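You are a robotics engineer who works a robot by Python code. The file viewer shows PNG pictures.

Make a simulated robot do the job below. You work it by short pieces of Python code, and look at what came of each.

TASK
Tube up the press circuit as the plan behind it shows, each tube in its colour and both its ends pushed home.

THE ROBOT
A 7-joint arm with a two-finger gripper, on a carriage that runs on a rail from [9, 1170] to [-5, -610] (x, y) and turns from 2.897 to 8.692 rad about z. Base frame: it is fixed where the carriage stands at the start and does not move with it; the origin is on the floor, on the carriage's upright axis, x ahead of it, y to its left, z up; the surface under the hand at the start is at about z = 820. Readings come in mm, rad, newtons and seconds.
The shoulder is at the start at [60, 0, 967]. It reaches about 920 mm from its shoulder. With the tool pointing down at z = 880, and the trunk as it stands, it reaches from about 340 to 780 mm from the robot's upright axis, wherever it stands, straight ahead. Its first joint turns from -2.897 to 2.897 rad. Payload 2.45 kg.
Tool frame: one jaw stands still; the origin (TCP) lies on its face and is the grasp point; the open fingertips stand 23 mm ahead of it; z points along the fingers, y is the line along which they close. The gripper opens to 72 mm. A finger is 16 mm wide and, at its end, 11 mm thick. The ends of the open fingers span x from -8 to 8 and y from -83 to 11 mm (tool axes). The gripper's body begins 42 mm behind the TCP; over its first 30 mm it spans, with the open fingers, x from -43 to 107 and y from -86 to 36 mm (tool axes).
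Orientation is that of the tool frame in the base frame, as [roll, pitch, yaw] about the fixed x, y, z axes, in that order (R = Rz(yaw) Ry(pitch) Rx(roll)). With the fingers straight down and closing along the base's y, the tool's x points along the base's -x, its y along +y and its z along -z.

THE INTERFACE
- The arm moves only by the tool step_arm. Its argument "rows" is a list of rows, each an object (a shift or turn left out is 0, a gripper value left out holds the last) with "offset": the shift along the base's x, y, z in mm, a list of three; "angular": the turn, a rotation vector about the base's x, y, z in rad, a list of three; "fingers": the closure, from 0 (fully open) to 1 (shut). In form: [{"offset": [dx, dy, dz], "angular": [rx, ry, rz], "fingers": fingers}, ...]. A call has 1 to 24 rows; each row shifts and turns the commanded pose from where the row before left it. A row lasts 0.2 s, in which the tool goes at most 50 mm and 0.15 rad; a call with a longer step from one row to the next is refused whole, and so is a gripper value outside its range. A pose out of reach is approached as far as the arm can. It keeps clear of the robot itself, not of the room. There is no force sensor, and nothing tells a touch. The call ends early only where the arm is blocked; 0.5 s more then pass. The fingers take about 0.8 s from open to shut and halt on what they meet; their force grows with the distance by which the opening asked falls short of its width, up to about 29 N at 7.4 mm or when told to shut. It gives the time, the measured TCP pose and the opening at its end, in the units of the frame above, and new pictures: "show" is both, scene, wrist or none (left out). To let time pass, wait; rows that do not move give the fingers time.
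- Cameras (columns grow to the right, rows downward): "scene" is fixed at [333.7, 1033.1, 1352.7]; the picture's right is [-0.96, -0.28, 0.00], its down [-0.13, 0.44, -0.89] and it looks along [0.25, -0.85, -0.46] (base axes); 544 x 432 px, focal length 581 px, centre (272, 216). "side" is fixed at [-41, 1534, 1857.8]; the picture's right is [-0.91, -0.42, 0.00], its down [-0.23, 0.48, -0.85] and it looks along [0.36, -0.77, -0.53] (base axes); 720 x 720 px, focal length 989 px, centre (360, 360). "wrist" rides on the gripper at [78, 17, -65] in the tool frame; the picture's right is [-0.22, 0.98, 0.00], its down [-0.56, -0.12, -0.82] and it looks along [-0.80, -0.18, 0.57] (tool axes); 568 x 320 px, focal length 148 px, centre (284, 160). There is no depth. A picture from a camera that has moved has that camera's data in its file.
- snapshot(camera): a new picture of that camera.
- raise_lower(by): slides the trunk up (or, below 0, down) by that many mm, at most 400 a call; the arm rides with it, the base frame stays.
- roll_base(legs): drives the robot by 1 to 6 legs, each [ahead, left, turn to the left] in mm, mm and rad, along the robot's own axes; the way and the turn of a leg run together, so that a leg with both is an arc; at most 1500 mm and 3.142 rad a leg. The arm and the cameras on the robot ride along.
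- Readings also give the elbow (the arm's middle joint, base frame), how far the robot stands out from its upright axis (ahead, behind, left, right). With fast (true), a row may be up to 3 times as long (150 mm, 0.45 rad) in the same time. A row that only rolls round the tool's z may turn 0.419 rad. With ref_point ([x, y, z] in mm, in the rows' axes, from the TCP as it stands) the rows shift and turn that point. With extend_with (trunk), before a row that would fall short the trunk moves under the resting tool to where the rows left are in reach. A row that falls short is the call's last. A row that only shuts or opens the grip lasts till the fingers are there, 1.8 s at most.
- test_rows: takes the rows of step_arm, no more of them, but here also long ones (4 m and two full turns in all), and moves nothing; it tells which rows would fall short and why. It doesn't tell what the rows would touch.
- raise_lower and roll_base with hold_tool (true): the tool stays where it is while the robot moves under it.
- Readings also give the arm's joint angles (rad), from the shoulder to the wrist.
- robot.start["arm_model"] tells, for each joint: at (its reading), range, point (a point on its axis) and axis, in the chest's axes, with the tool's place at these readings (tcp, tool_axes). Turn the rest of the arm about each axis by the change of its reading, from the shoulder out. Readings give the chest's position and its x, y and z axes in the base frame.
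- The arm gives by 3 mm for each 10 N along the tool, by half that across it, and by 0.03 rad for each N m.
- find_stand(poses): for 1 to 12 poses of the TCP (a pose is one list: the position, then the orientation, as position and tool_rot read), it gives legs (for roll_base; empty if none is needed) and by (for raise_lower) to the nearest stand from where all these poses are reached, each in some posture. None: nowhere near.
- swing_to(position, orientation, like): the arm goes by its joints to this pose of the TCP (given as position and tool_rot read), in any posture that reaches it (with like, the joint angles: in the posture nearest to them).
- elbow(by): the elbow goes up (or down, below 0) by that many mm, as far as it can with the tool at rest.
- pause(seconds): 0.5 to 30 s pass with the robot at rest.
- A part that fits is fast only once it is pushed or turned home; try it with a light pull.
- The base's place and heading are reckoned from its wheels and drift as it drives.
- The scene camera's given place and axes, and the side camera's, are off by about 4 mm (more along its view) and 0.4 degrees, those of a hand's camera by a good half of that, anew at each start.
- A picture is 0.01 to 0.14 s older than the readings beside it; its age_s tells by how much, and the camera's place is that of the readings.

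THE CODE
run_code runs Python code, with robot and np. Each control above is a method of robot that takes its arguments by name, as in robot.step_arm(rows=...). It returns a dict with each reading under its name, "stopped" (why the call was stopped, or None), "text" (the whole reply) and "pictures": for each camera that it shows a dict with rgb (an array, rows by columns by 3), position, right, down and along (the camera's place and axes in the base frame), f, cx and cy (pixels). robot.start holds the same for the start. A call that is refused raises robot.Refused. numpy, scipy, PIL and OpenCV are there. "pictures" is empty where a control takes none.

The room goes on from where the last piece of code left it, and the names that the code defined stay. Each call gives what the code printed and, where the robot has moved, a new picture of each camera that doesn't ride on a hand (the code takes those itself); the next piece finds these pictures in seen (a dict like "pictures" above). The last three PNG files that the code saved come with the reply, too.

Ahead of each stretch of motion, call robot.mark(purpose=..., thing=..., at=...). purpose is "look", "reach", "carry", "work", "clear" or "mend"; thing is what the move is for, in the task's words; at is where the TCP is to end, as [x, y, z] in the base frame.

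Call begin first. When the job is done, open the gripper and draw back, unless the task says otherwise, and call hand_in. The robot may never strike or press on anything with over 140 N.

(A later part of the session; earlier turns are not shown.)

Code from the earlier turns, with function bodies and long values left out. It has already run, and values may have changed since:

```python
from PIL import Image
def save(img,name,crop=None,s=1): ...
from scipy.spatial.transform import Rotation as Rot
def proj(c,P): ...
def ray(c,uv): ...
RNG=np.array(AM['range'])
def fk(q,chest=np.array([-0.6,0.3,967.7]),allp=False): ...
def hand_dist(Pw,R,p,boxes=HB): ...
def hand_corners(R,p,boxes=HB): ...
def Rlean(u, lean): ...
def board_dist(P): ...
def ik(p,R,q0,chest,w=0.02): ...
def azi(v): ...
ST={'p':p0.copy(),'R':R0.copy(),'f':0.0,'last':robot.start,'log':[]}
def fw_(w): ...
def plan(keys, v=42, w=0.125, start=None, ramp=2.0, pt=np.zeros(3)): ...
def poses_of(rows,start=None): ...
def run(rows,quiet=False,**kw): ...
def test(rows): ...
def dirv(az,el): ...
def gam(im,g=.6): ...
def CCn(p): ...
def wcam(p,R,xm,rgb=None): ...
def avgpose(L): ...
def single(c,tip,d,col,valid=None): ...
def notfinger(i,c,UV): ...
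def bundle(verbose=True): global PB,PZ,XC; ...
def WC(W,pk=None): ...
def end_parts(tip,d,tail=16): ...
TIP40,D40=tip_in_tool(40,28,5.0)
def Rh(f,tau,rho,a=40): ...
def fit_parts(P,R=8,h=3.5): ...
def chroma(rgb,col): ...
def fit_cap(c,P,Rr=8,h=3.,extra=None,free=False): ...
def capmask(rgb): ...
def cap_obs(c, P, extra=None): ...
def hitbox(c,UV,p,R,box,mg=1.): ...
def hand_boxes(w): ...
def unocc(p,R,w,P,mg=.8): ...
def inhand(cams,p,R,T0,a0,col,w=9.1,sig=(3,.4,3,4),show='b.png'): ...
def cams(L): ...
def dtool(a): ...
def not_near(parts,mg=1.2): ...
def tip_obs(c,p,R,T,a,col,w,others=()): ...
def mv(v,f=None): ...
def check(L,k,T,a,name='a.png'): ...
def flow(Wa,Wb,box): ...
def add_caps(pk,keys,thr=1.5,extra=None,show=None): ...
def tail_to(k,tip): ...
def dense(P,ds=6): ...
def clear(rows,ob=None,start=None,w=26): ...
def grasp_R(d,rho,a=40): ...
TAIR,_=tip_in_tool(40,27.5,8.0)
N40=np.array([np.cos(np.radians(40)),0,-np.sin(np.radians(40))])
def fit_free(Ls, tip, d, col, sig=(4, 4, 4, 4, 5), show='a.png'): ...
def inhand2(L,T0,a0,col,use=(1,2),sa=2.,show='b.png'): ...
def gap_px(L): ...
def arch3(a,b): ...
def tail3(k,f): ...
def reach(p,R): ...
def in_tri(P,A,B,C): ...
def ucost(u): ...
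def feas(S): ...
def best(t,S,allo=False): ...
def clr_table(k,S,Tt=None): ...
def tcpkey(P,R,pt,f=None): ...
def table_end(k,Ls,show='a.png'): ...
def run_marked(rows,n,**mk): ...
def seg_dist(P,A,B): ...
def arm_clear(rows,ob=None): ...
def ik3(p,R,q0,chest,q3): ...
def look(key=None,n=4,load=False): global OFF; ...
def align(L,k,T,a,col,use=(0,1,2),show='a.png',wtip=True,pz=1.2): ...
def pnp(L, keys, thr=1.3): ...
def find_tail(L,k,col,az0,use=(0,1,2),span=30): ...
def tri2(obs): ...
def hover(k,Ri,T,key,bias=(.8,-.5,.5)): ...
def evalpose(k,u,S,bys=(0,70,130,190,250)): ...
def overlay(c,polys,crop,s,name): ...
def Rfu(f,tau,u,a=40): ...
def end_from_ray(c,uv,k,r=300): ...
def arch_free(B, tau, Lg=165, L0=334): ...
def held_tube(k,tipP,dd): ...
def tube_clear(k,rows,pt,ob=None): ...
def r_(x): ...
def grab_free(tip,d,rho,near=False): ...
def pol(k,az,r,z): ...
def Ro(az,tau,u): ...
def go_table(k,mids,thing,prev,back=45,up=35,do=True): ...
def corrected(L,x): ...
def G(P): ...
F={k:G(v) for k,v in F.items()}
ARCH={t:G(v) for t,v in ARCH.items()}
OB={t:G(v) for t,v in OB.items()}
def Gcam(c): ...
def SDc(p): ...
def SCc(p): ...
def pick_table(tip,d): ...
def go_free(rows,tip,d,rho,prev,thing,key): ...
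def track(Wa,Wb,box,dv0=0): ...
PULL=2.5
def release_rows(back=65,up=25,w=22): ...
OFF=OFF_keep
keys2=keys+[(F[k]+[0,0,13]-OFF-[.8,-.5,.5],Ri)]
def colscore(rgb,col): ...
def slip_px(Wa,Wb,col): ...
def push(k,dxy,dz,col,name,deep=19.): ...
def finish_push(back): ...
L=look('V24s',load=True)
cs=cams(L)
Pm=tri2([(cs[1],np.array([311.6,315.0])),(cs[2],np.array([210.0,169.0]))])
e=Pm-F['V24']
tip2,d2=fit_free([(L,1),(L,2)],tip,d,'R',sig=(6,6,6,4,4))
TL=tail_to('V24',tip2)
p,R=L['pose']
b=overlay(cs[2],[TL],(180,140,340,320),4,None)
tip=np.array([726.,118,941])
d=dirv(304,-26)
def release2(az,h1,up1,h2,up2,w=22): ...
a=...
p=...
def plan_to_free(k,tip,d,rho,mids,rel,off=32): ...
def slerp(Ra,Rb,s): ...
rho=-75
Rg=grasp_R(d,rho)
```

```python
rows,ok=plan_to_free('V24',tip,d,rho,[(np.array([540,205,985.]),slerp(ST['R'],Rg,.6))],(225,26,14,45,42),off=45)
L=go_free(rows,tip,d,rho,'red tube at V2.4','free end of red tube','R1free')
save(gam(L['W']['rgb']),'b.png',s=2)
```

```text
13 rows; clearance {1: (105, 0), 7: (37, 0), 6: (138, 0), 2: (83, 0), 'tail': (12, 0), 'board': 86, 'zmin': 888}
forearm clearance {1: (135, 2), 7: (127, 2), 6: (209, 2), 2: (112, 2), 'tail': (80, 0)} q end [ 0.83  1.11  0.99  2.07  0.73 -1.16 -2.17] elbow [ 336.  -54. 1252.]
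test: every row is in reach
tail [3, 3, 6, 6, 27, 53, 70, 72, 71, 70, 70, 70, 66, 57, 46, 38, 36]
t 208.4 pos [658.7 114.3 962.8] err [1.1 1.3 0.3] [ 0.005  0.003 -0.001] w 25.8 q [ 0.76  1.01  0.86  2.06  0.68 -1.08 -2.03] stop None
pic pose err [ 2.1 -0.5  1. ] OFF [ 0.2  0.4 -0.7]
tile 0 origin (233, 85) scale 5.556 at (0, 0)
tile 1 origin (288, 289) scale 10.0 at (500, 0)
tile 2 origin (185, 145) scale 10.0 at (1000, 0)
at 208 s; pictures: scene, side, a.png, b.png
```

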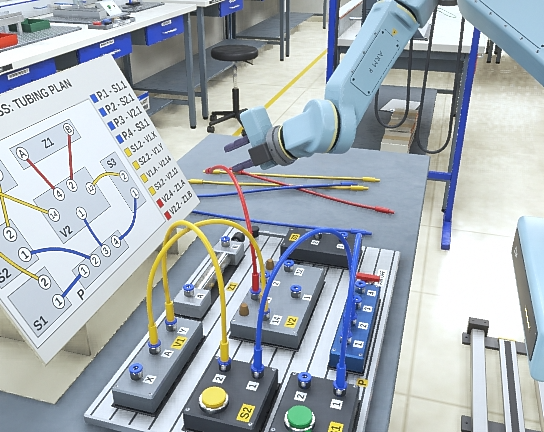

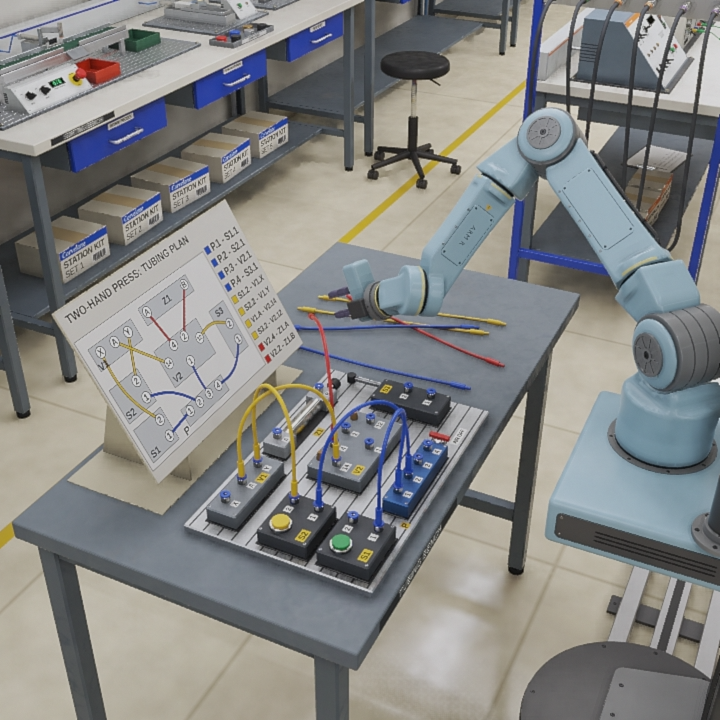

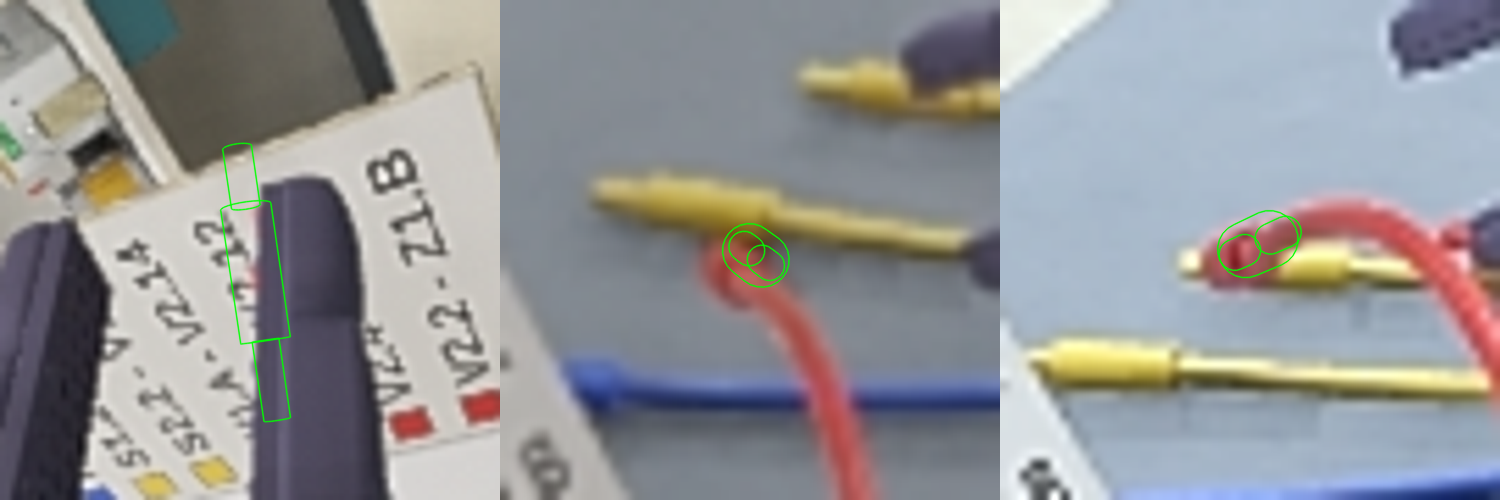

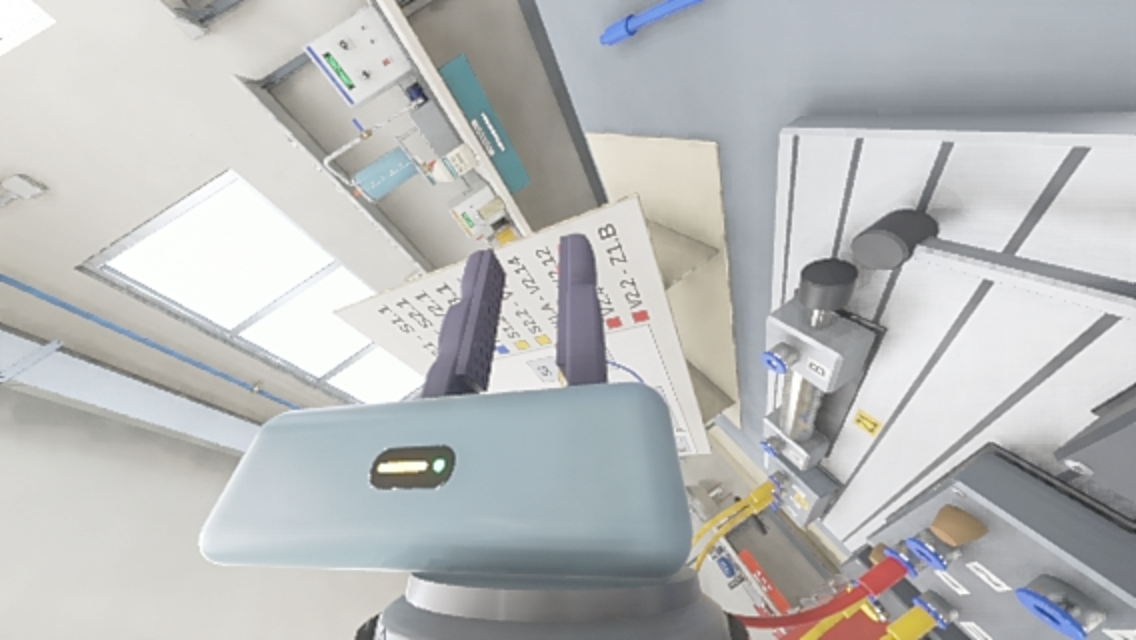

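```python
cs=cams(L)
Pm=tri2([(cs[1],np.array([311.0,316.2])),(cs[2],np.array([208.8,170.6]))]);e=Pm-F['V24'];print(azi(e),np.linalg.norm(e[:2]))
tip2,d2=fit_free([(L,1),(L,2)],Pm+24*dirv(305,-27),dirv(305,-27),'R',sig=(6,6,6,4,4),show=None);print(tip2,azi(d2),azi(tip2-F['V24']))
p,R=L['pose']
for c,uv in((cs[1],[311.0,316.2]),(cs[2],[208.8,170.6])):
    dr=ray(c,np.array(uv));s0=(Pm-c['position'])@dr
    for s in(-20,0,20,40):
        Q=c['position']+dr*(s0+s);print(s,Q.round(1),'r',np.linalg.norm((Q-F['V24'])[:2]).round(),'wrist px',proj(cs[0],Q)[0].round(1),'tool',(R.T@(Q-p)).round(1))
sc=colscore(cs[0]['rgb'],'R');im=np.hstack([gam(cs[0]['rgb'])[100:195,255:305],np.repeat((sc[100:195,255:305,None]*1200).clip(0,255).astype(np.uint8),3,2)]);save(im,'a.png',s=10)
```

```text
tri [712.6 147.9 954.4] [ 0.1  0.  -0.1 -0. ]
305.595492633751 271.0726619085021
end [729.6 116.6 939.  302.8 -22.8] sd [1.12 2.23 1.24 1.31 1.01] rms 0.97
[729.63014903 116.64060923 938.96660578] 302.8381990676934 304.77702285465284
-20 [704.4 163.1 964.5] r 254.0 wrist px [283.  160.6] tool [-59.3 -12.1  30.4]
0 [712.8 147.9 954.4] r 271.0 wrist px [281.8 143.4] tool [-45.6 -10.4  44.9]
20 [721.1 132.7 944.4] r 288.0 wrist px [280.6 125.6] tool [-31.9  -8.6  59.4]
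40 [729.4 117.5 934.4] r 306.0 wrist px [279.3 107.1] tool [-18.2  -6.9  73.9]
-20 [705.3 164.9 962. ] r 253.0 wrist px [285.1 160. ] tool [-60.9 -10.   32.1]
0 [712.6 147.9 954.3] r 271.0 wrist px [282.  143.4] tool [-45.5 -10.2  44.8]
20 [719.8 130.9 946.6] r 289.0 wrist px [278.7 125.8] tool [-30.1 -10.3  57.5]
40 [727.1 113.9 939. ] r 307.0 wrist px [275.2 107. ] tool [-14.7 -10.5  70.2]
at 208 s; pictures: a.png
```

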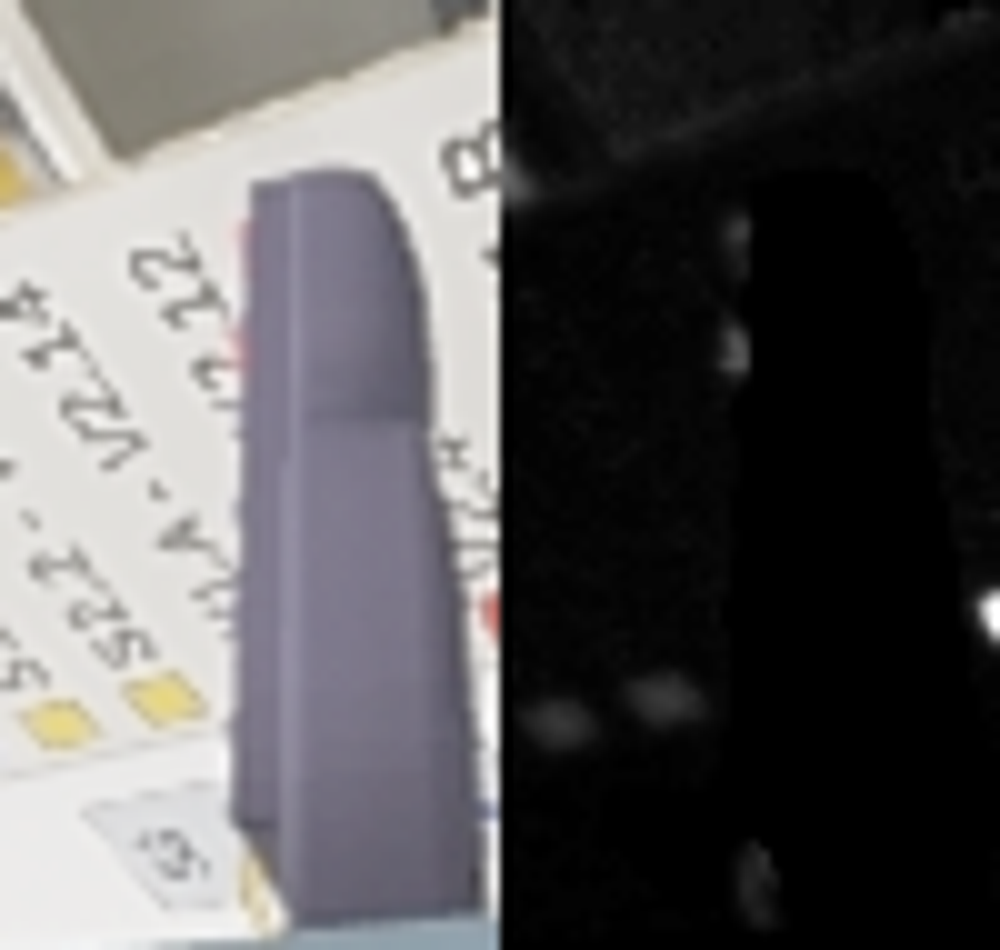

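```python
d=dirv(305,-25);tip=np.array([724.6,131.3,944.5])+ST['R']@[0,2.5,0];print(tip)
Rg=grasp_R(d,rho)
robot.mark(purpose='reach',thing='free end of red tube',at=list(map(float,tip-Rg@TAIR)))
run(plan([(tip+Rg@(N40*20+[0,7,0])-OFF,Rg)],pt=TAIR,v=22,ramp=1))
L=look('R1free2',n=3)
tip,d=fit_free([(L,0),(L,1),(L,2)],tip,d,'R');print(tip,azi(d))
p,R=L['pose'];print('tool',(R.T@(tip-p)).round(1),(R.T@d).round(3),'want',TAIR-N40*20-[0,7,0])
```

```text
[723.47161998 131.81578233 942.32957905]
t 209.4 pos [674.5 142.1 956.4] err [ 1.3  0.  -0.7] [0.001 0.001 0.002] w 25.8 q [ 0.68  1.05  0.85  2.02  0.71 -1.12 -2.04] stop None
pic pose err [ 2.1 -0.4 -1.3] OFF [ 0.3  0.3 -0.6]
end [724.3 130.5 941.8 313.8 -25.7] sd [0.3  0.21 0.09 1.27 0.2 ] rms 0.78
tile 0 origin (238, 93) scale 7.576 at (0, 0)
tile 1 origin (293, 297) scale 12.5 at (500, 0)
tile 2 origin (190, 152) scale 12.5 at (1000, 0)
[724.32038023 130.48547472 941.8219917 ] 313.8398199440587
tool [  1.4 -11.9  52.1] [ 0.531 -0.02   0.847] want [  0.48412595 -12.          51.7796735 ]
at 209 s; pictures: scene, side, a.png
```

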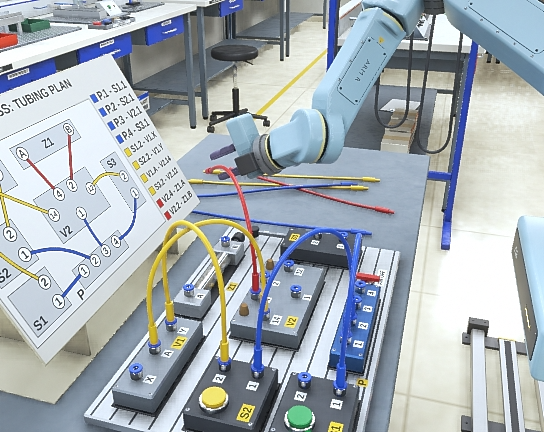

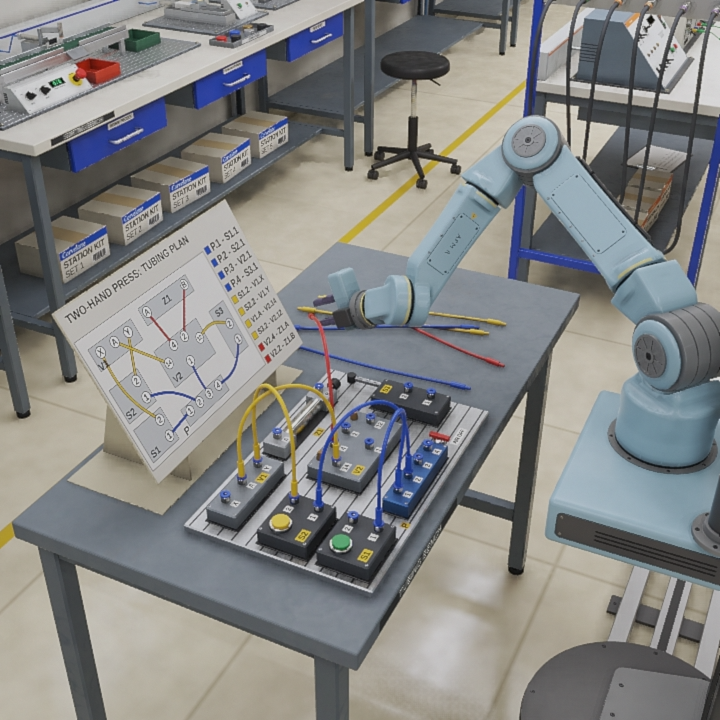

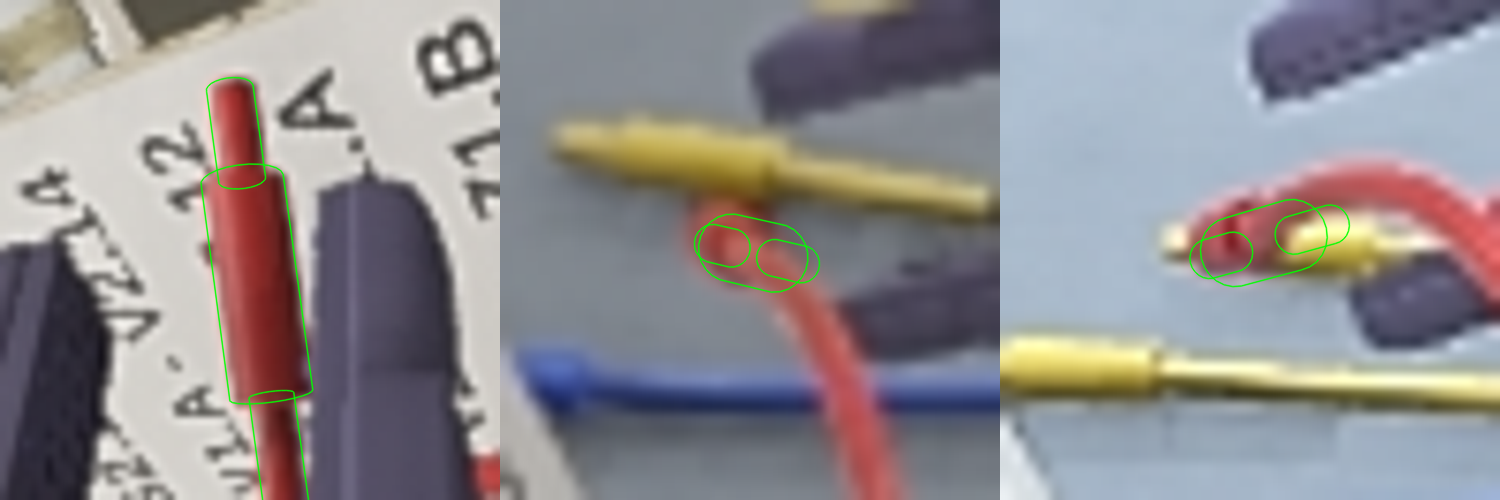

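```python
d=dirv(305,-25.7)
def grab_free(tip,d,rho,near=False,deep=2.):
    Rg=grasp_R(d,rho);g=tip-OFF-Rg@N40*deep
    rows=plan(([] if near else [(g+Rg@(N40*12+[0,5.5,0]),Rg)])+[(g+Rg@(N40*5+[0,4.5,0]),Rg),(g+Rg@[0,2,0],Rg)],pt=TAIR,v=14,ramp=1)
    rows+=[mv(Rg@[0,-1,0],fw_(14)),mv([0,0,0],1)];r=run(rows)
    if not 7.5<r['width']<10.5:raise RuntimeError('grip width')
    OB.pop('tail',None);return Rg
Rg=grab_free(tip,d,rho,near=True,deep=1.5)
L=look('R1grab',n=3);T1,nn=inhand2(L,TAIR,40,'R',use=())
k='V24';u2=262
keys=[(pol(k,308,268,962),Ro(308,45,232)),(pol(k,326,185,968),Ro(326,20,246)),(pol(k,355,118,945),Ro(355,5,258)),(F['ZA']+[0,-2,50],Rlean(u2,40))]
rows=plan(keys,pt=T1);clear(rows,w=10);arm_clear(rows);test(rows);tube_clear(k,rows,T1)
print([int(board_dist((p+R@T1)[None])[0]) for p,R in poses_of(rows)])
```

```text
t 210.9 pos [693.2 153.2 957.3] err [ 0.8 -0.3  0.1] [-0.002 -0.001  0.   ] w 9.1 q [ 0.64  1.06  0.85  1.95  0.74 -1.09 -2.08] stop None
pic pose err [ 0.6 -0.2 -0.6] OFF [ 0.5  0.2 -0.5]
wrist tip px [270.12  98.  ] [-0.4   0.45] 0.28
wrist only: along, depth [-0.91  1.58] [16.43 -4.6  37.22]
tile 0 origin (246, 93) scale 12.5 at (0, 0)
13 rows; clearance {1: (197, 0), 7: (80, 12), 6: (66, 12), 2: (169, 12), 'board': 52, 'zmin': 936}
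forearm clearance {1: (228, 12), 7: (157, 12), 6: (178, 12), 2: (203, 12)} q end [ 0.38  2.06  2.32  1.58  2.   -1.99 -2.98] elbow [416.  89. 924.]
test: every row is in reach
   {1: 148, 7: 42, 6: 126, 2: 137, 'top': 1014}
   {1: 148, 7: 42, 6: 126, 2: 137, 'top': 1029}
   {1: 148, 7: 42, 6: 126, 2: 137, 'top': 1047}
   {1: 148, 7: 42, 6: 126, 2: 134, 'top': 1065}
   {1: 144, 7: 41, 6: 123, 2: 122, 'top': 1076}
   {1: 136, 7: 39, 6: 107, 2: 111, 'top': 1074}
   {1: 136, 7: 41, 6: 74, 2: 111, 'top': 1068}
   {1: 136, 7: 41, 6: 74, 2: 111, 'top': 1068}
[43, 46, 51, 55, 57, 60, 63, 67, 72, 79, 87, 93, 95]
at 211 s; pictures: scene, side, b.png
```

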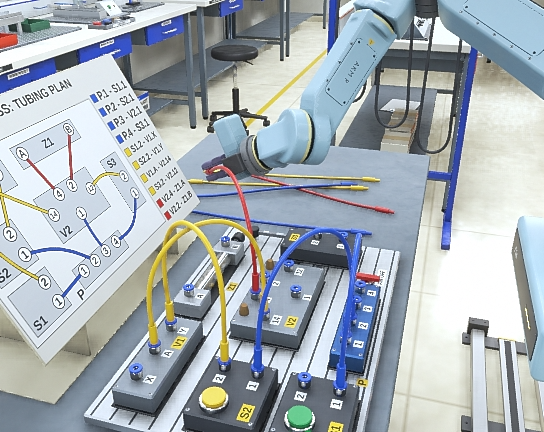

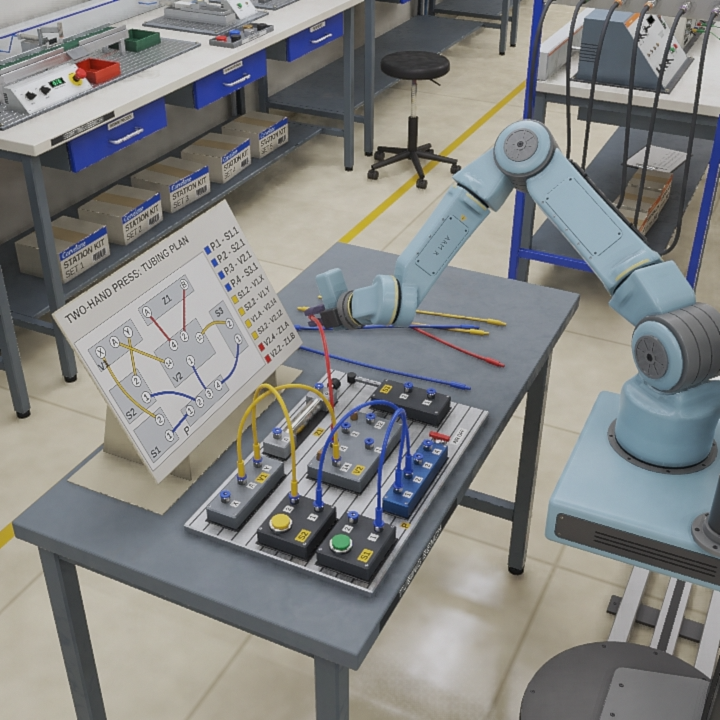

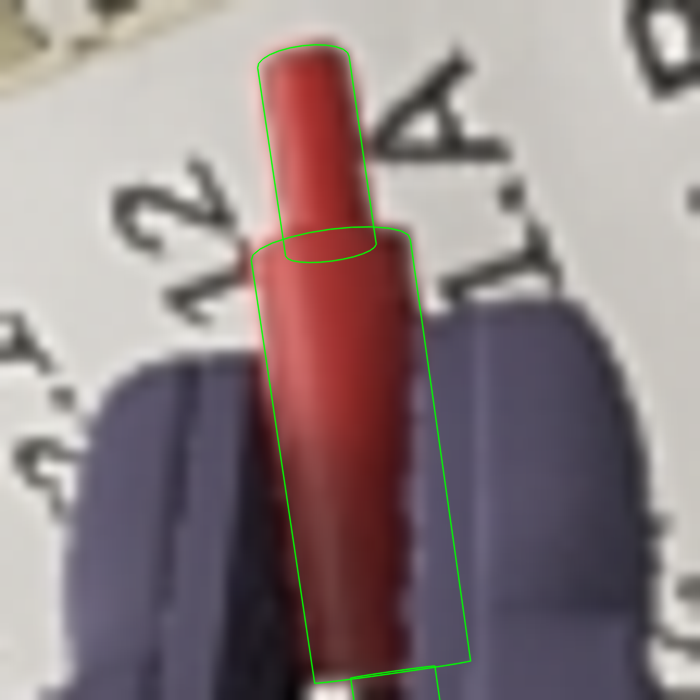

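```python
print([ (j['range']) for j in robot.start['arm_model']['joints']] if 'joints' in robot.start['arm_model'] else robot.start['arm_model'])
q0=np.array(ST['last']['joint angles']);ch=np.array(ST['last']['chest position'])
q=q0.copy();qb=q0.copy()
for p,R in poses_of(rows):
    q,e=ik(p,R,q,ch);qb=ik3(p,R,qb,ch,q0[2]);pp,RR,pts,_=fk(qb,ch,True)
    print(q.round(2),np.round(e,1),'|',qb.round(2),np.linalg.norm(pp-p).round(1),pts[3].round())
for a in ST['log'][-14:]:print(np.round(a[2]['joint angles'],2),a[2]['elbow'])
```

```text
{'at': [0.44104, 0.00506, 0.07557, 1.94726, -0.40177, 1.40726, -0.76655], 'range': [[-2.86234, 2.86234], [-1.46608, 2.05949], [-2.56563, 2.56563], [0.03491, 2.56563], [-2.86234, 2.86234], [-2.86234, 2.86234], [-3.00197, 3.00197]], 'point': [[60.0, 0.0, -168.4], [60.0, 0.0, 0.0], [60.6, -0.2, 121.8], [97.6, -14.5, 405.7], [200.8, -54.0, 402.6], [391.9, -127.1, 320.6], [391.9, -127.1, 250.6]], 'axis': [[0.0, 0.0, -1.0], [0.4268, 0.9043, 0.0], [0.0045, -0.0021, 1.0], [0.3574, 0.934, 0.0004], [0.8669, -0.3316, -0.3723], [0.6007, 0.6237, -0.5002], [0.0, 0.0, -1.0]], 'slides': [False, False, False, False, False, False, False], 'tcp': [391.9, -127.1, 139.0], 'tool_axes': [[-1.0, 0.0, 0.0], [0.0, 1.0, -0.0001], [0.0, 0.0, -1.0]]}
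[ 0.64  1.05  0.85  1.95  0.75 -1.05 -2.08] 0.0 | [ 0.64  1.05  0.85  1.95  0.75 -1.05 -2.08] 0.0 [ 371.    8. 1274.]
[ 0.64  1.01  0.85  1.94  0.78 -0.92 -2.1 ] 0.0 | [ 0.64  1.    0.85  1.94  0.78 -0.92 -2.1 ] 0.0 [ 364.   11. 1289.]
[ 0.65  0.96  0.85  1.91  0.84 -0.75 -2.15] 0.0 | [ 0.64  0.96  0.85  1.91  0.83 -0.74 -2.15] 0.0 [ 356.   16. 1305.]
[ 0.65  0.93  0.86  1.88  0.9  -0.57 -2.24] 0.0 | [ 0.65  0.93  0.85  1.88  0.89 -0.57 -2.23] 0.0 [ 350.   19. 1316.]
[ 0.65  0.91  0.86  1.85  1.02 -0.41 -2.39] 0.0 | [ 0.64  0.91  0.85  1.85  1.01 -0.41 -2.38] 0.0 [ 348.   22. 1321.]
[ 0.62  0.91  0.85  1.81  1.3  -0.28 -2.7 ] 0.0 | [ 0.62  0.91  0.85  1.81  1.3  -0.28 -2.7 ] 0.0 [ 350.   28. 1323.]
[ 0.76  1.77  1.91  1.77  1.58 -1.51 -3.  ] 2.5 | [ 0.7   1.03  1.07  1.78  1.61 -0.42 -3.  ] 2.1 [ 356.   -6. 1284.]
[ 0.51  2.06  2.4   1.71  1.66 -2.02 -3.  ] 0.7 | [ 0.71  1.78  1.96  1.73  1.68 -1.54 -3.  ] 3.0 [ 388.  -33. 1020.]
[ 0.48  2.05  2.4   1.67  1.75 -2.   -3.  ] 0.0 | [ 0.58  1.94  2.19  1.68  1.76 -1.8  -3.  ] 2.4 [402.  15. 967.]
[ 0.44  2.05  2.4   1.63  1.84 -2.   -3.  ] 0.0 | [ 0.5   1.99  2.27  1.64  1.85 -1.88 -3.  ] 1.9 [409.  44. 949.]
[ 0.4   2.06  2.38  1.6   1.92 -2.   -2.99] 0.0 | [ 0.44  2.01  2.29  1.61  1.93 -1.91 -3.  ] 1.5 [414.  64. 941.]
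[ 0.38  2.06  2.34  1.58  1.98 -1.99 -2.99] 0.0 | [ 0.43  2.01  2.25  1.59  1.99 -1.9  -3.  ] 1.2 [417.  72. 940.]
[ 0.38  2.06  2.32  1.58  2.   -1.99 -2.98] 0.0 | [ 0.42  2.01  2.23  1.59  2.01 -1.89 -3.  ] 1.2 [418.  74. 940.]
[ 0.54  1.01  0.91  2.44  0.27 -0.29 -1.48] [384.1, 47.9, 1289.3]
[ 0.54  1.    0.92  2.44  0.28 -0.29 -1.48] [379.3, 48.3, 1291.2]
[ 0.53  1.    0.91  2.44  0.27 -0.29 -1.47] [384.5, 50.3, 1288.9]
[ 0.8   0.66  1.06  2.5   0.24  0.02 -1.42] [269.3, 38.0, 1401.9]
[ 0.59  1.29 -0.34  1.06 -0.79  1.81 -1.23] [389.9, -31.4, 1171.0]
[ 0.61  1.34 -0.33  1.03 -0.78  1.79 -1.2 ] [384.7, -36.1, 1149.1]
[ 0.99  0.44  0.28  1.92  0.21  1.1  -1.57] [184.9, 35.4, 1442.4]
[ 0.61  1.04  1.    2.14  1.05 -0.25 -2.09] [379.1, 23.7, 1278.4]
[ 0.6   1.12  1.01  2.13  1.   -0.31 -2.05] [390.0, 16.9, 1249.4]
[ 0.6   1.13  1.    2.13  0.99 -0.32 -2.04] [391.2, 19.8, 1244.1]
[ 0.83  0.9   1.04  2.31  0.98 -0.22 -2.11] [309.7, -21.9, 1325.9]
[ 0.76  1.01  0.86  2.06  0.68 -1.08 -2.03] [340.0, -21.9, 1286.4]
[ 0.68  1.05  0.85  2.02  0.71 -1.12 -2.04] [361.9, -3.5, 1273.1]
[ 0.64  1.06  0.85  1.95  0.74 -1.09 -2.08] [374.8, 5.0, 1270.2]
at 211 s; pictures: none, as the robot has not moved
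```

```python
def jpath(rows,q3=None,show=True,start=None):
    q=np.array(ST['last']['joint angles']) if start is None else start;ch=np.array(ST['last']['chest position']);q3=q[2] if q3 is None else q3;out=[]
    ps=[(ST['p'],ST['R'])]+poses_of(rows)
    for (a,Ra),(b,Rb) in zip(ps[:-1],ps[1:]):
        for s in(.5,1):q=ik3(a+(b-a)*s,slerp(Ra,Rb,s),q,ch,q3)
        pp,RR,pts,_=fk(q,ch,True);out.append(np.r_[q,np.linalg.norm(pp-b),pts[3][2]])
    out=np.array(out)
    if show:print('q min',out[:,:7].min(0).round(2),'max',out[:,:7].max(0).round(2),'end',out[-1,:7].round(2),'err',out[:,7].max().round(1),'elbow z min',out[:,8].min().round(),'max step',abs(np.diff(out[:,:7],axis=0)).max().round(2))
    return out
for u2 in(225,235,245,255,265):
    Rr=Rlean(u2,40);pp=F['ZA']-Rr@T1
    sols=[]
    for q5,q6,q7 in((1,-.5,-2),(-1,.5,0),(1,.5,-2.5),(2.5,-.5,2.5),(-2,-.5,1)):
        q=ik3(pp,Rr,np.array([.3,1.1,.85,1.6,q5,q6,q7]),ch,.85)
        if np.linalg.norm(fk(q,ch)[0]-pp)<.5 and not any(abs(q-s).max()<.05 for s in sols):sols.append(q)
    print(u2,[s.round(2) for s in sols])
    keys=[(pol(k,308,268,962),Ro(308,45,230)),(pol(k,326,185,968),Ro(326,20,230+(u2-230)*.5)),(pol(k,355,118,945),Ro(355,5,230+(u2-230)*.9)),(F['ZA']+[0,-2,50],Rlean(u2,40)),(F['ZA']+[0,0,-10],Rlean(u2,40))]
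    o=jpath(plan(keys,pt=T1))
```

```text
225 [array([ 0.37,  1.07,  0.85,  1.84,  1.11, -0.29, -1.87]), array([0.17, 0.94, 0.53, 1.84, 2.86, 0.13, 2.62]), array([ 0.37,  1.07,  0.85,  1.84, -2.17,  0.29,  1.13])]
q min [ 0.36  0.9   0.85  1.83  0.74 -1.04 -2.16] max [ 0.65  1.1   0.85  1.95  1.41 -0.18 -1.83] end [ 0.36  1.1   0.85  1.83  1.06 -0.3  -1.83] err 0.0 elbow z min 1255.0 max step 0.19
235 [array([ 0.39,  1.09,  0.85,  1.79, -1.49,  0.17,  0.34]), array([ 0.31,  1.02,  0.72,  1.78,  2.32, -0.05,  3.  ]), array([ 0.28,  1.  ,  0.67,  1.79, -2.86, -0.03,  1.91])]
q min [ 0.39  0.9   0.85  1.78  0.74 -1.05 -3.  ] max [ 0.65  1.11  0.94  1.95  2.08 -0.13 -2.08] end [ 0.39  1.11  0.85  1.78  1.64 -0.17 -2.63] err 0.1 elbow z min 1250.0 max step 0.43
245 [array([ 0.4 ,  1.11,  0.85,  1.72, -0.57,  0.24, -0.76]), array([ 0.4 ,  1.11,  0.85,  1.72,  2.69, -0.24,  2.5 ]), array([ 0.31,  1.04,  0.7 ,  1.72, -2.86, -0.21,  1.84])]
q min [ 0.57  0.9   0.85  1.72  0.75 -1.05 -3.  ] max [ 0.7   1.43  1.42  1.95  1.95 -0.22 -2.07] end [ 0.57  1.43  1.28  1.72  1.86 -0.66 -3.  ] err 0.6 elbow z min 1137.0 max step 0.34
255 [array([ 0.4 ,  1.13,  0.85,  1.64, -0.32,  0.41, -1.25]), array([ 0.43,  1.17,  0.91,  1.64,  2.86, -0.43,  2.25]), array([ 0.32,  1.07,  0.71,  1.64, -2.86, -0.41,  1.78])]
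q min [ 0.51  0.9   0.85  1.64  0.75 -1.64 -3.  ] max [ 0.77  2.05  2.04  1.95  1.93 -0.29 -2.07] end [ 0.51  2.05  2.04  1.64  1.82 -1.64 -3.  ] err 1.7 elbow z min 921.0 max step 0.77
265 [array([ 0.38,  1.16,  0.85,  1.55, -0.29,  0.61, -1.52]), array([ 0.45,  1.25,  1.01,  1.55,  2.86, -0.66,  2.19]), array([ 0.32,  1.1 ,  0.72,  1.55, -2.86, -0.61,  1.74])]
q min [ 0.37  0.91  0.85  1.56  0.75 -2.09 -3.  ] max [ 0.7   2.06  2.43  1.95  2.02 -0.29 -2.07] end [ 0.43  2.06  2.15  1.58  1.95 -1.89 -3.  ] err 11.6 elbow z min 920.0 max step 1.32
at 211 s; pictures: none, as the robot has not moved
```

```python
for u2 in(215,220,225,228,231,235,240):
    Rr=Rlean(u2,40);pp=F['ZA']-[0,0,10.5]-Rr@T1;Ad=dense(ARCH[9]);far=np.linalg.norm(Ad-F['ZA'],axis=1)>60
    keys=[(pol(k,308,268,962),Ro(308,45,228)),(pol(k,326,185,968),Ro(326,20,226+(u2-226)*.5)),(pol(k,355,118,945),Ro(355,5,226+(u2-226)*.9)),(F['ZA']+[0,-2,50],Rlean(u2,40)),(F['ZA']+[0,0,-10],Rlean(u2,40))]
    rows=plan(keys,pt=T1)
    own=[]
    for p,R in poses_of(rows)[3:]:
        P=held_tube(k,p+R@T1,R@D40);own.append(int(hand_dist(P[:-8],R,p,hand_boxes(10)).min()-3))
    print(u2,'own',int(hand_dist(Ad[far],Rr,pp).min()-3),own)
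    for q3 in(.6,.85,1.1):jpath(rows,q3)
```

```text
215 own -21 [7, 7, 5, 3, 0, -1, -2, -7, -12, -20, -22]
q min [ 0.18  0.8   0.6   1.87  0.28 -0.94 -1.85] max [ 0.49  0.97  0.6   1.95  0.68 -0.19 -0.94] end [ 0.18  0.97  0.6   1.87  0.56 -0.31 -1.01] err 0.0 elbow z min 1295.0 max step 0.28
q min [ 0.33  0.9   0.85  1.87  0.74 -1.05 -2.08] max [ 0.65  1.09  0.85  1.95  1.13 -0.33 -1.48] end [ 0.33  1.09  0.85  1.87  0.97 -0.47 -1.48] err 0.0 elbow z min 1258.0 max step 0.17
q min [ 0.46  1.05  1.1   1.87  0.83 -1.19 -2.32] max [ 0.77  1.26  1.1   1.95  1.31 -0.55 -1.74] end [ 0.46  1.26  1.1   1.87  1.17 -0.71 -1.74] err 0.0 elbow z min 1200.0 max step 0.14
220 own -17 [7, 7, 6, 3, 1, -1, -2, -5, -10, -17, -16]
q min [ 0.2   0.8   0.6   1.85  0.11 -0.94 -1.85] max [ 0.49  0.98  0.6   1.95  0.64 -0.11 -0.8 ] end [ 0.2   0.98  0.6   1.86  0.42 -0.23 -1.  ] err 0.0 elbow z min 1294.0 max step 0.33
q min [ 0.35  0.9   0.85  1.85  0.74 -1.05 -2.08] max [ 0.65  1.09  0.85  1.95  1.21 -0.26 -1.63] end [ 0.35  1.09  0.85  1.86  0.99 -0.38 -1.63] err 0.0 elbow z min 1257.0 max step 0.18
q min [ 0.48  1.05  1.1   1.85  0.83 -1.19 -2.32] max [ 0.77  1.26  1.1   1.95  1.38 -0.49 -1.9 ] end [ 0.48  1.26  1.1   1.86  1.22 -0.63 -1.9 ] err 0.0 elbow z min 1199.0 max step 0.13
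225 own -11 [7, 7, 6, 4, 2, 0, -1, -2, -7, -12, -11]
q min [ 0.21  0.8   0.6   1.84 -0.41 -0.94 -1.85] max [ 0.49  0.98  0.6   1.95  0.64 -0.04 -0.38] end [ 0.21  0.98  0.6   1.84  0.21 -0.15 -0.92] err 0.0 elbow z min 1291.0 max step 0.53
q min [ 0.37  0.9   0.85  1.83  0.74 -1.05 -2.15] max [ 0.65  1.1   0.85  1.95  1.4  -0.19 -1.83] end [ 0.37  1.1   0.85  1.83  1.07 -0.3  -1.83] err 0.0 elbow z min 1255.0 max step 0.22
q min [ 0.49  1.05  1.1   1.83  0.83 -1.19 -2.32] max [ 0.77  1.27  1.1   1.95  1.49 -0.44 -2.09] end [ 0.49  1.27  1.1   1.83  1.3  -0.56 -2.09] err 0.0 elbow z min 1197.0 max step 0.13
228 own -8 [7, 7, 6, 4, 2, 0, 0, -1, -5, -9, -8]
q min [ 0.12  0.8   0.44  1.82 -1.01 -0.94 -3.  ] max [0.49 0.94 0.6  1.95 2.21 0.18 0.18] end [ 0.12  0.94  0.44  1.82  2.16  0.18 -3.  ] err 0.1 elbow z min 1305.0 max step 2.41
q min [ 0.37  0.9   0.85  1.82  0.74 -1.05 -2.42] max [ 0.65  1.1   0.85  1.95  1.61 -0.16 -2.  ] end [ 0.37  1.1   0.85  1.82  1.16 -0.25 -2.  ] err 0.0 elbow z min 1253.0 max step 0.26
q min [ 0.5   1.05  1.1   1.82  0.83 -1.2  -2.39] max [ 0.77  1.27  1.1   1.95  1.59 -0.41 -2.23] end [ 0.5   1.27  1.1   1.82  1.36 -0.52 -2.23] err 0.0 elbow z min 1196.0 max step 0.13
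231 own -6 [7, 7, 6, 5, 3, 0, 0, 0, -4, -6, -6]
q min [ 0.23  0.8   0.6   1.81 -2.16 -0.94 -1.85] max [ 0.49  0.99  0.6   1.95  0.64 -0.05  1.37] end [ 0.23  0.99  0.6   1.81 -0.54 -0.06 -0.3 ] err 0.0 elbow z min 1288.0 max step 1.16
q min [ 0.38  0.9   0.85  1.81  0.74 -1.05 -2.76] max [ 0.65  1.11  0.85  1.95  1.9  -0.13 -2.07] end [ 0.38  1.11  0.85  1.81  1.31 -0.21 -2.22] err 0.0 elbow z min 1252.0 max step 0.36
q min [ 0.5   1.05  1.1   1.81  0.83 -1.2  -2.56] max [ 0.77  1.27  1.1   1.95  1.7  -0.39 -2.3 ] end [ 0.5   1.27  1.1   1.81  1.45 -0.49 -2.37] err 0.0 elbow z min 1195.0 max step 0.14
235 own -3 [7, 7, 6, 5, 3, 1, 0, 0, -1, -2, -2]
q min [ 0.24  0.8   0.6   1.78 -2.34 -0.94 -1.84] max [ 0.49  1.    0.6   1.95  0.65 -0.07  1.52] end [ 0.24  1.    0.6   1.78 -1.72 -0.07  0.81] err 0.0 elbow z min 1285.0 max step 1.3
q min [ 0.39  0.9   0.85  1.78  0.74 -1.05 -3.  ] max [ 0.64  1.11  0.94  1.95  2.08 -0.13 -2.06] end [ 0.39  1.11  0.85  1.78  1.64 -0.17 -2.63] err 0.1 elbow z min 1249.0 max step 0.44
q min [ 0.51  1.05  1.1   1.78  0.83 -1.2  -2.79] max [ 0.77  1.28  1.1   1.95  1.86 -0.37 -2.3 ] end [ 0.51  1.28  1.1   1.78  1.59 -0.45 -2.59] err 0.0 elbow z min 1193.0 max step 0.18
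240 own 2 [7, 7, 7, 5, 4, 2, 0, 0, 2, 1, 2]
q min [ 0.25  0.8   0.6   1.75 -0.95 -0.94 -2.19] max [ 0.49  1.01  0.6   1.95  1.04  0.24 -0.18] end [ 0.25  1.01  0.6   1.75  0.79  0.15 -1.89] err 0.0 elbow z min 1282.0 max step 2.01
q min [ 0.45  0.9   0.85  1.75  0.74 -1.05 -3.  ] max [ 0.64  1.19  1.16  1.95  2.01 -0.17 -2.05] end [ 0.45  1.19  0.96  1.75  1.93 -0.28 -3.  ] err 0.2 elbow z min 1223.0 max step 0.46
q min [ 0.51  1.05  1.1   1.75  0.83 -1.2  -3.  ] max [ 0.77  1.28  1.17  1.95  2.01 -0.37 -2.29] end [ 0.51  1.28  1.1   1.75  1.8  -0.44 -2.88] err 0.0 elbow z min 1191.0 max step 0.23
at 211 s; pictures: none, as the robot has not moved
```

```python
def jac(q,ch):
    p,R,pts,ax=fk(q,ch,True);J=np.zeros((6,7))
    for i in range(7):
        dq=np.zeros(7);dq[i]=1e-5;p2,R2=fk(q+dq,ch);J[:3,i]=(p2-p)/1e-5/300;J[3:,i]=Rot.from_matrix(R2@R.T).as_rotvec()/1e-5
    return p,R,J
def sim(ps,q,ch,W=np.ones(7),n=6):
    out=[]
    for (a,Ra),(b,Rb) in zip(ps[:-1],ps[1:]):
        for s in np.arange(1,n+1)/n:
            p,R,J=jac(q,ch);e=np.r_[(a+(b-a)*s-p)/300,Rot.from_matrix(slerp(Ra,Rb,s)@R.T).as_rotvec()]
            Wi=np.diag(1/W**2);q=q+Wi@J.T@np.linalg.solve(J@Wi@J.T+1e-5*np.eye(6),e)
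        out.append(np.r_[q,fk(q,ch,True)[2][3][2]])
    return np.array(out)
lg=ST['log'][-9];st=(lg[0],lg[1],1.)
rw=plan(keys2,pt=np.array([12.3,-4.65,42.8]),ramp=2.5,start=st)
o=sim([st[:2]]+poses_of(rw,st[:2]),np.array(lg[2]['joint angles']),ch);print(len(rw),o[len(rw)//2-1].round(2),o[-1].round(2))
def keysZA(u2,mid=((308,268,962,45,232),(326,185,968,20,246),(355,118,945,5,256))):
    return [(pol(k,a,r,z),Ro(a,t,u)) for a,r,z,t,u in mid]+[(F['ZA']+[0,-2,50],Rlean(u2,40))]
for mid in(((308,268,962,45,232),(326,185,968,20,246),(355,118,945,5,256)),((308,268,962,40,222),(326,185,968,8,225),(355,118,945,-3,245)),((308,268,962,50,240),(326,185,968,30,256),(355,118,945,10,258))):
    rows=plan(keysZA(258,mid),pt=T1);o=sim([(ST['p'],ST['R'])]+poses_of(rows),np.array(ST['last']['joint angles']),ch);print(mid);print(o[::2].round(2))
    zt=poses_of(rows)[-1][1][:,2]
    for sg in(1,-1):
        print(robot.test_rows(rows=rows+[{'angular':list(map(float,zt*.3*sg))}]*(24-len(rows)))['text'][:300],len(rows))
```

```text
27 [   0.99    0.48    0.23    1.84    0.12    1.14   -1.54 1435.49] [   0.59    1.04    0.99    2.14    1.04   -0.25   -2.07 1277.98]
((308, 268, 962, 45, 232), (326, 185, 968, 20, 246), (355, 118, 945, 5, 256))
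[[   0.64    1.05    0.86    1.95    0.75   -1.05   -2.09 1272.02]
 [   0.67    0.98    0.89    1.91    0.86   -0.77   -2.19 1297.51]
 [   0.65    0.92    0.86    1.85    1.01   -0.42   -2.38 1319.47]
 [   0.34    0.76    0.41    1.77    1.18    0.15   -2.58 1361.12]
 [   0.15    0.77    0.21    1.67    0.91    0.52   -2.37 1358.22]
 [   0.07    0.82    0.2     1.62    0.77    0.73   -2.27 1339.98]
 [   0.01    0.86    0.19    1.62    0.73    0.78   -2.22 1329.76]]
every row is in reach 13
every row is in reach 13
((308, 268, 962, 40, 222), (326, 185, 968, 8, 225), (355, 118, 945, -3, 245))
[[   0.64    1.06    0.86    1.95    0.74   -1.07   -2.07 1269.45]
 [   0.69    1.04    0.93    1.94    0.8    -0.92   -2.04 1278.93]
 [   0.72    1.01    0.98    1.9     0.91   -0.7    -2.07 1290.68]
 [   0.67    0.95    0.94    1.83    1.12   -0.43   -2.2  1308.81]
 [   0.57    0.9     0.84    1.76    1.85   -0.2    -2.82 1323.24]
 [   0.64    1.13    1.17    1.67    2.19   -0.53   -3.11 1252.24]
 [   0.59    1.27    1.29    1.61    2.35   -0.75   -3.29 1203.84]
 [   0.58    1.35    1.35    1.62    2.35   -0.82   -3.46 1171.54]]
every row is in reach 16
every row is in reach 16
((308, 268, 962, 50, 240), (326, 185, 968, 30, 256), (355, 118, 945, 10, 258))
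[[   0.64    1.04    0.85    1.95    0.76   -1.04   -2.11 1274.59]
 [   0.62    0.93    0.83    1.89    0.91   -0.67   -2.35 1313.84]
 [   0.53    0.84    0.7     1.82    1.1    -0.25   -2.66 1342.13]
 [   0.19    0.74    0.25    1.74    1.06    0.3    -2.68 1366.91]
 [   0.09    0.77    0.18    1.68    0.91    0.56   -2.51 1357.33]
 [   0.04    0.83    0.18    1.65    0.86    0.72   -2.39 1339.56]
 [  -0.03    0.85    0.13    1.62    0.77    0.81   -2.26 1331.01]]
every row is in reach 13
every row is in reach 13
at 211 s; pictures: scene, side
```

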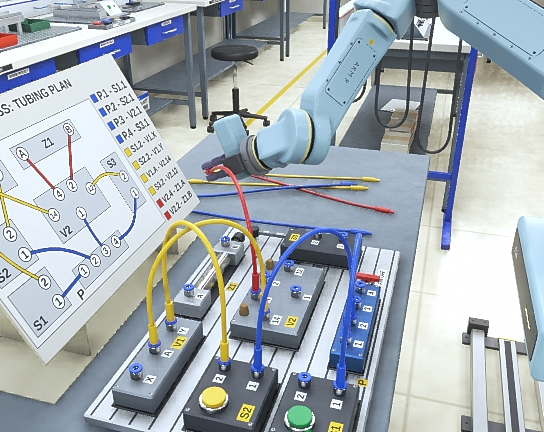

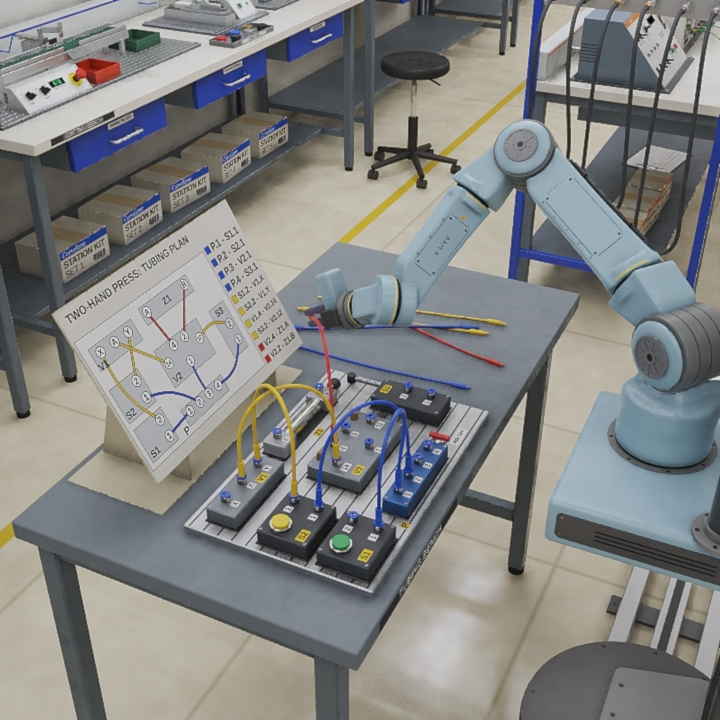

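```python
def arm_clear(rows,ob=None):
    ob=OB if ob is None else ob;ch=np.array(ST['last']['chest position']);o=sim([(ST['p'],ST['R'])]+poses_of(rows),np.array(ST['last']['joint angles']),ch,n=4);out={}
    for i,q in enumerate(o[:,:7]):
        pts=fk(q,ch,True)[2]
        for k,P in ob.items():
            d=min(seg_dist(P,pts[5],pts[4]).min(),seg_dist(P,pts[4],pts[3]).min(),seg_dist(P,pts[5],pts[6]).min()+8)-53
            if k not in out or d<out[k][0]:out[k]=(round(d),i)
    mg=np.minimum(o[:,:7]-RNG[:,0],RNG[:,1]-o[:,:7]).min(0)
    print('forearm clearance',out,'q end',o[-1,:7].round(2),'limit margin',mg.round(2),'elbow z min',o[:,7].min().round(),'max step',abs(np.diff(o[:,:7],axis=0)).max().round(2))
rows=plan(keysZA(258,((308,268,962,46,234),(326,185,968,22,249),(355,118,945,6,257))),pt=T1)
clear(rows,w=10);arm_clear(rows);test(rows)
robot.mark(purpose='carry',thing='free end of red tube to Z1.A',at=list(map(float,F['ZA']+[0,0,13]-Rlean(258,40)@T1)))
run(rows)
L=look('ZA50');T1,nn=inhand2(L,T1,40,'R')
```

```text
13 rows; clearance {1: (197, 0), 7: (77, 12), 6: (65, 12), 2: (166, 12), 'board': 52, 'zmin': 936}
forearm clearance {1: (212, 12), 7: (108, 12), 6: (126, 12), 2: (182, 12)} q end [-0.01  0.85  0.16  1.62  0.75  0.79 -2.24] limit margin [2.2  1.01 1.69 0.62 1.7  1.82 0.39] elbow z min 1273.0 max step 0.35
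test: every row is in reach
t 214.1 pos [645.7 375.5 964.5] err [ 1.1 -0.6  0.3] [0.003 0.002 0.002] w 8.6 q [ 0.04  0.86  0.23  1.61  0.69  0.76 -2.18] stop None
pic pose err [-0.7  0.1  0.5] OFF [ 0.3 -0.  -0.5]
wrist tip px [270.36  98.06] [-0.17  0.11] 0.26
wrist only: along, depth [-0.3   0.65] [16.73 -4.35 36.57]
cam 1 depth, angle, along [-0.17 -0.15 -4.4 ] [0.41 2.38 0.52] 1.12
cam 2 depth, angle, along [-1.42  2.03 -3.15] [0.33 1.95 0.34] 0.35
tile 0 origin (246, 94) scale 8.929 at (0, 0)
tile 1 origin (254, 372) scale 11.364 at (500, 0)
tile 2 origin (157, 216) scale 8.929 at (1000, 0)
at 214 s; pictures: scene, side, b.png
```

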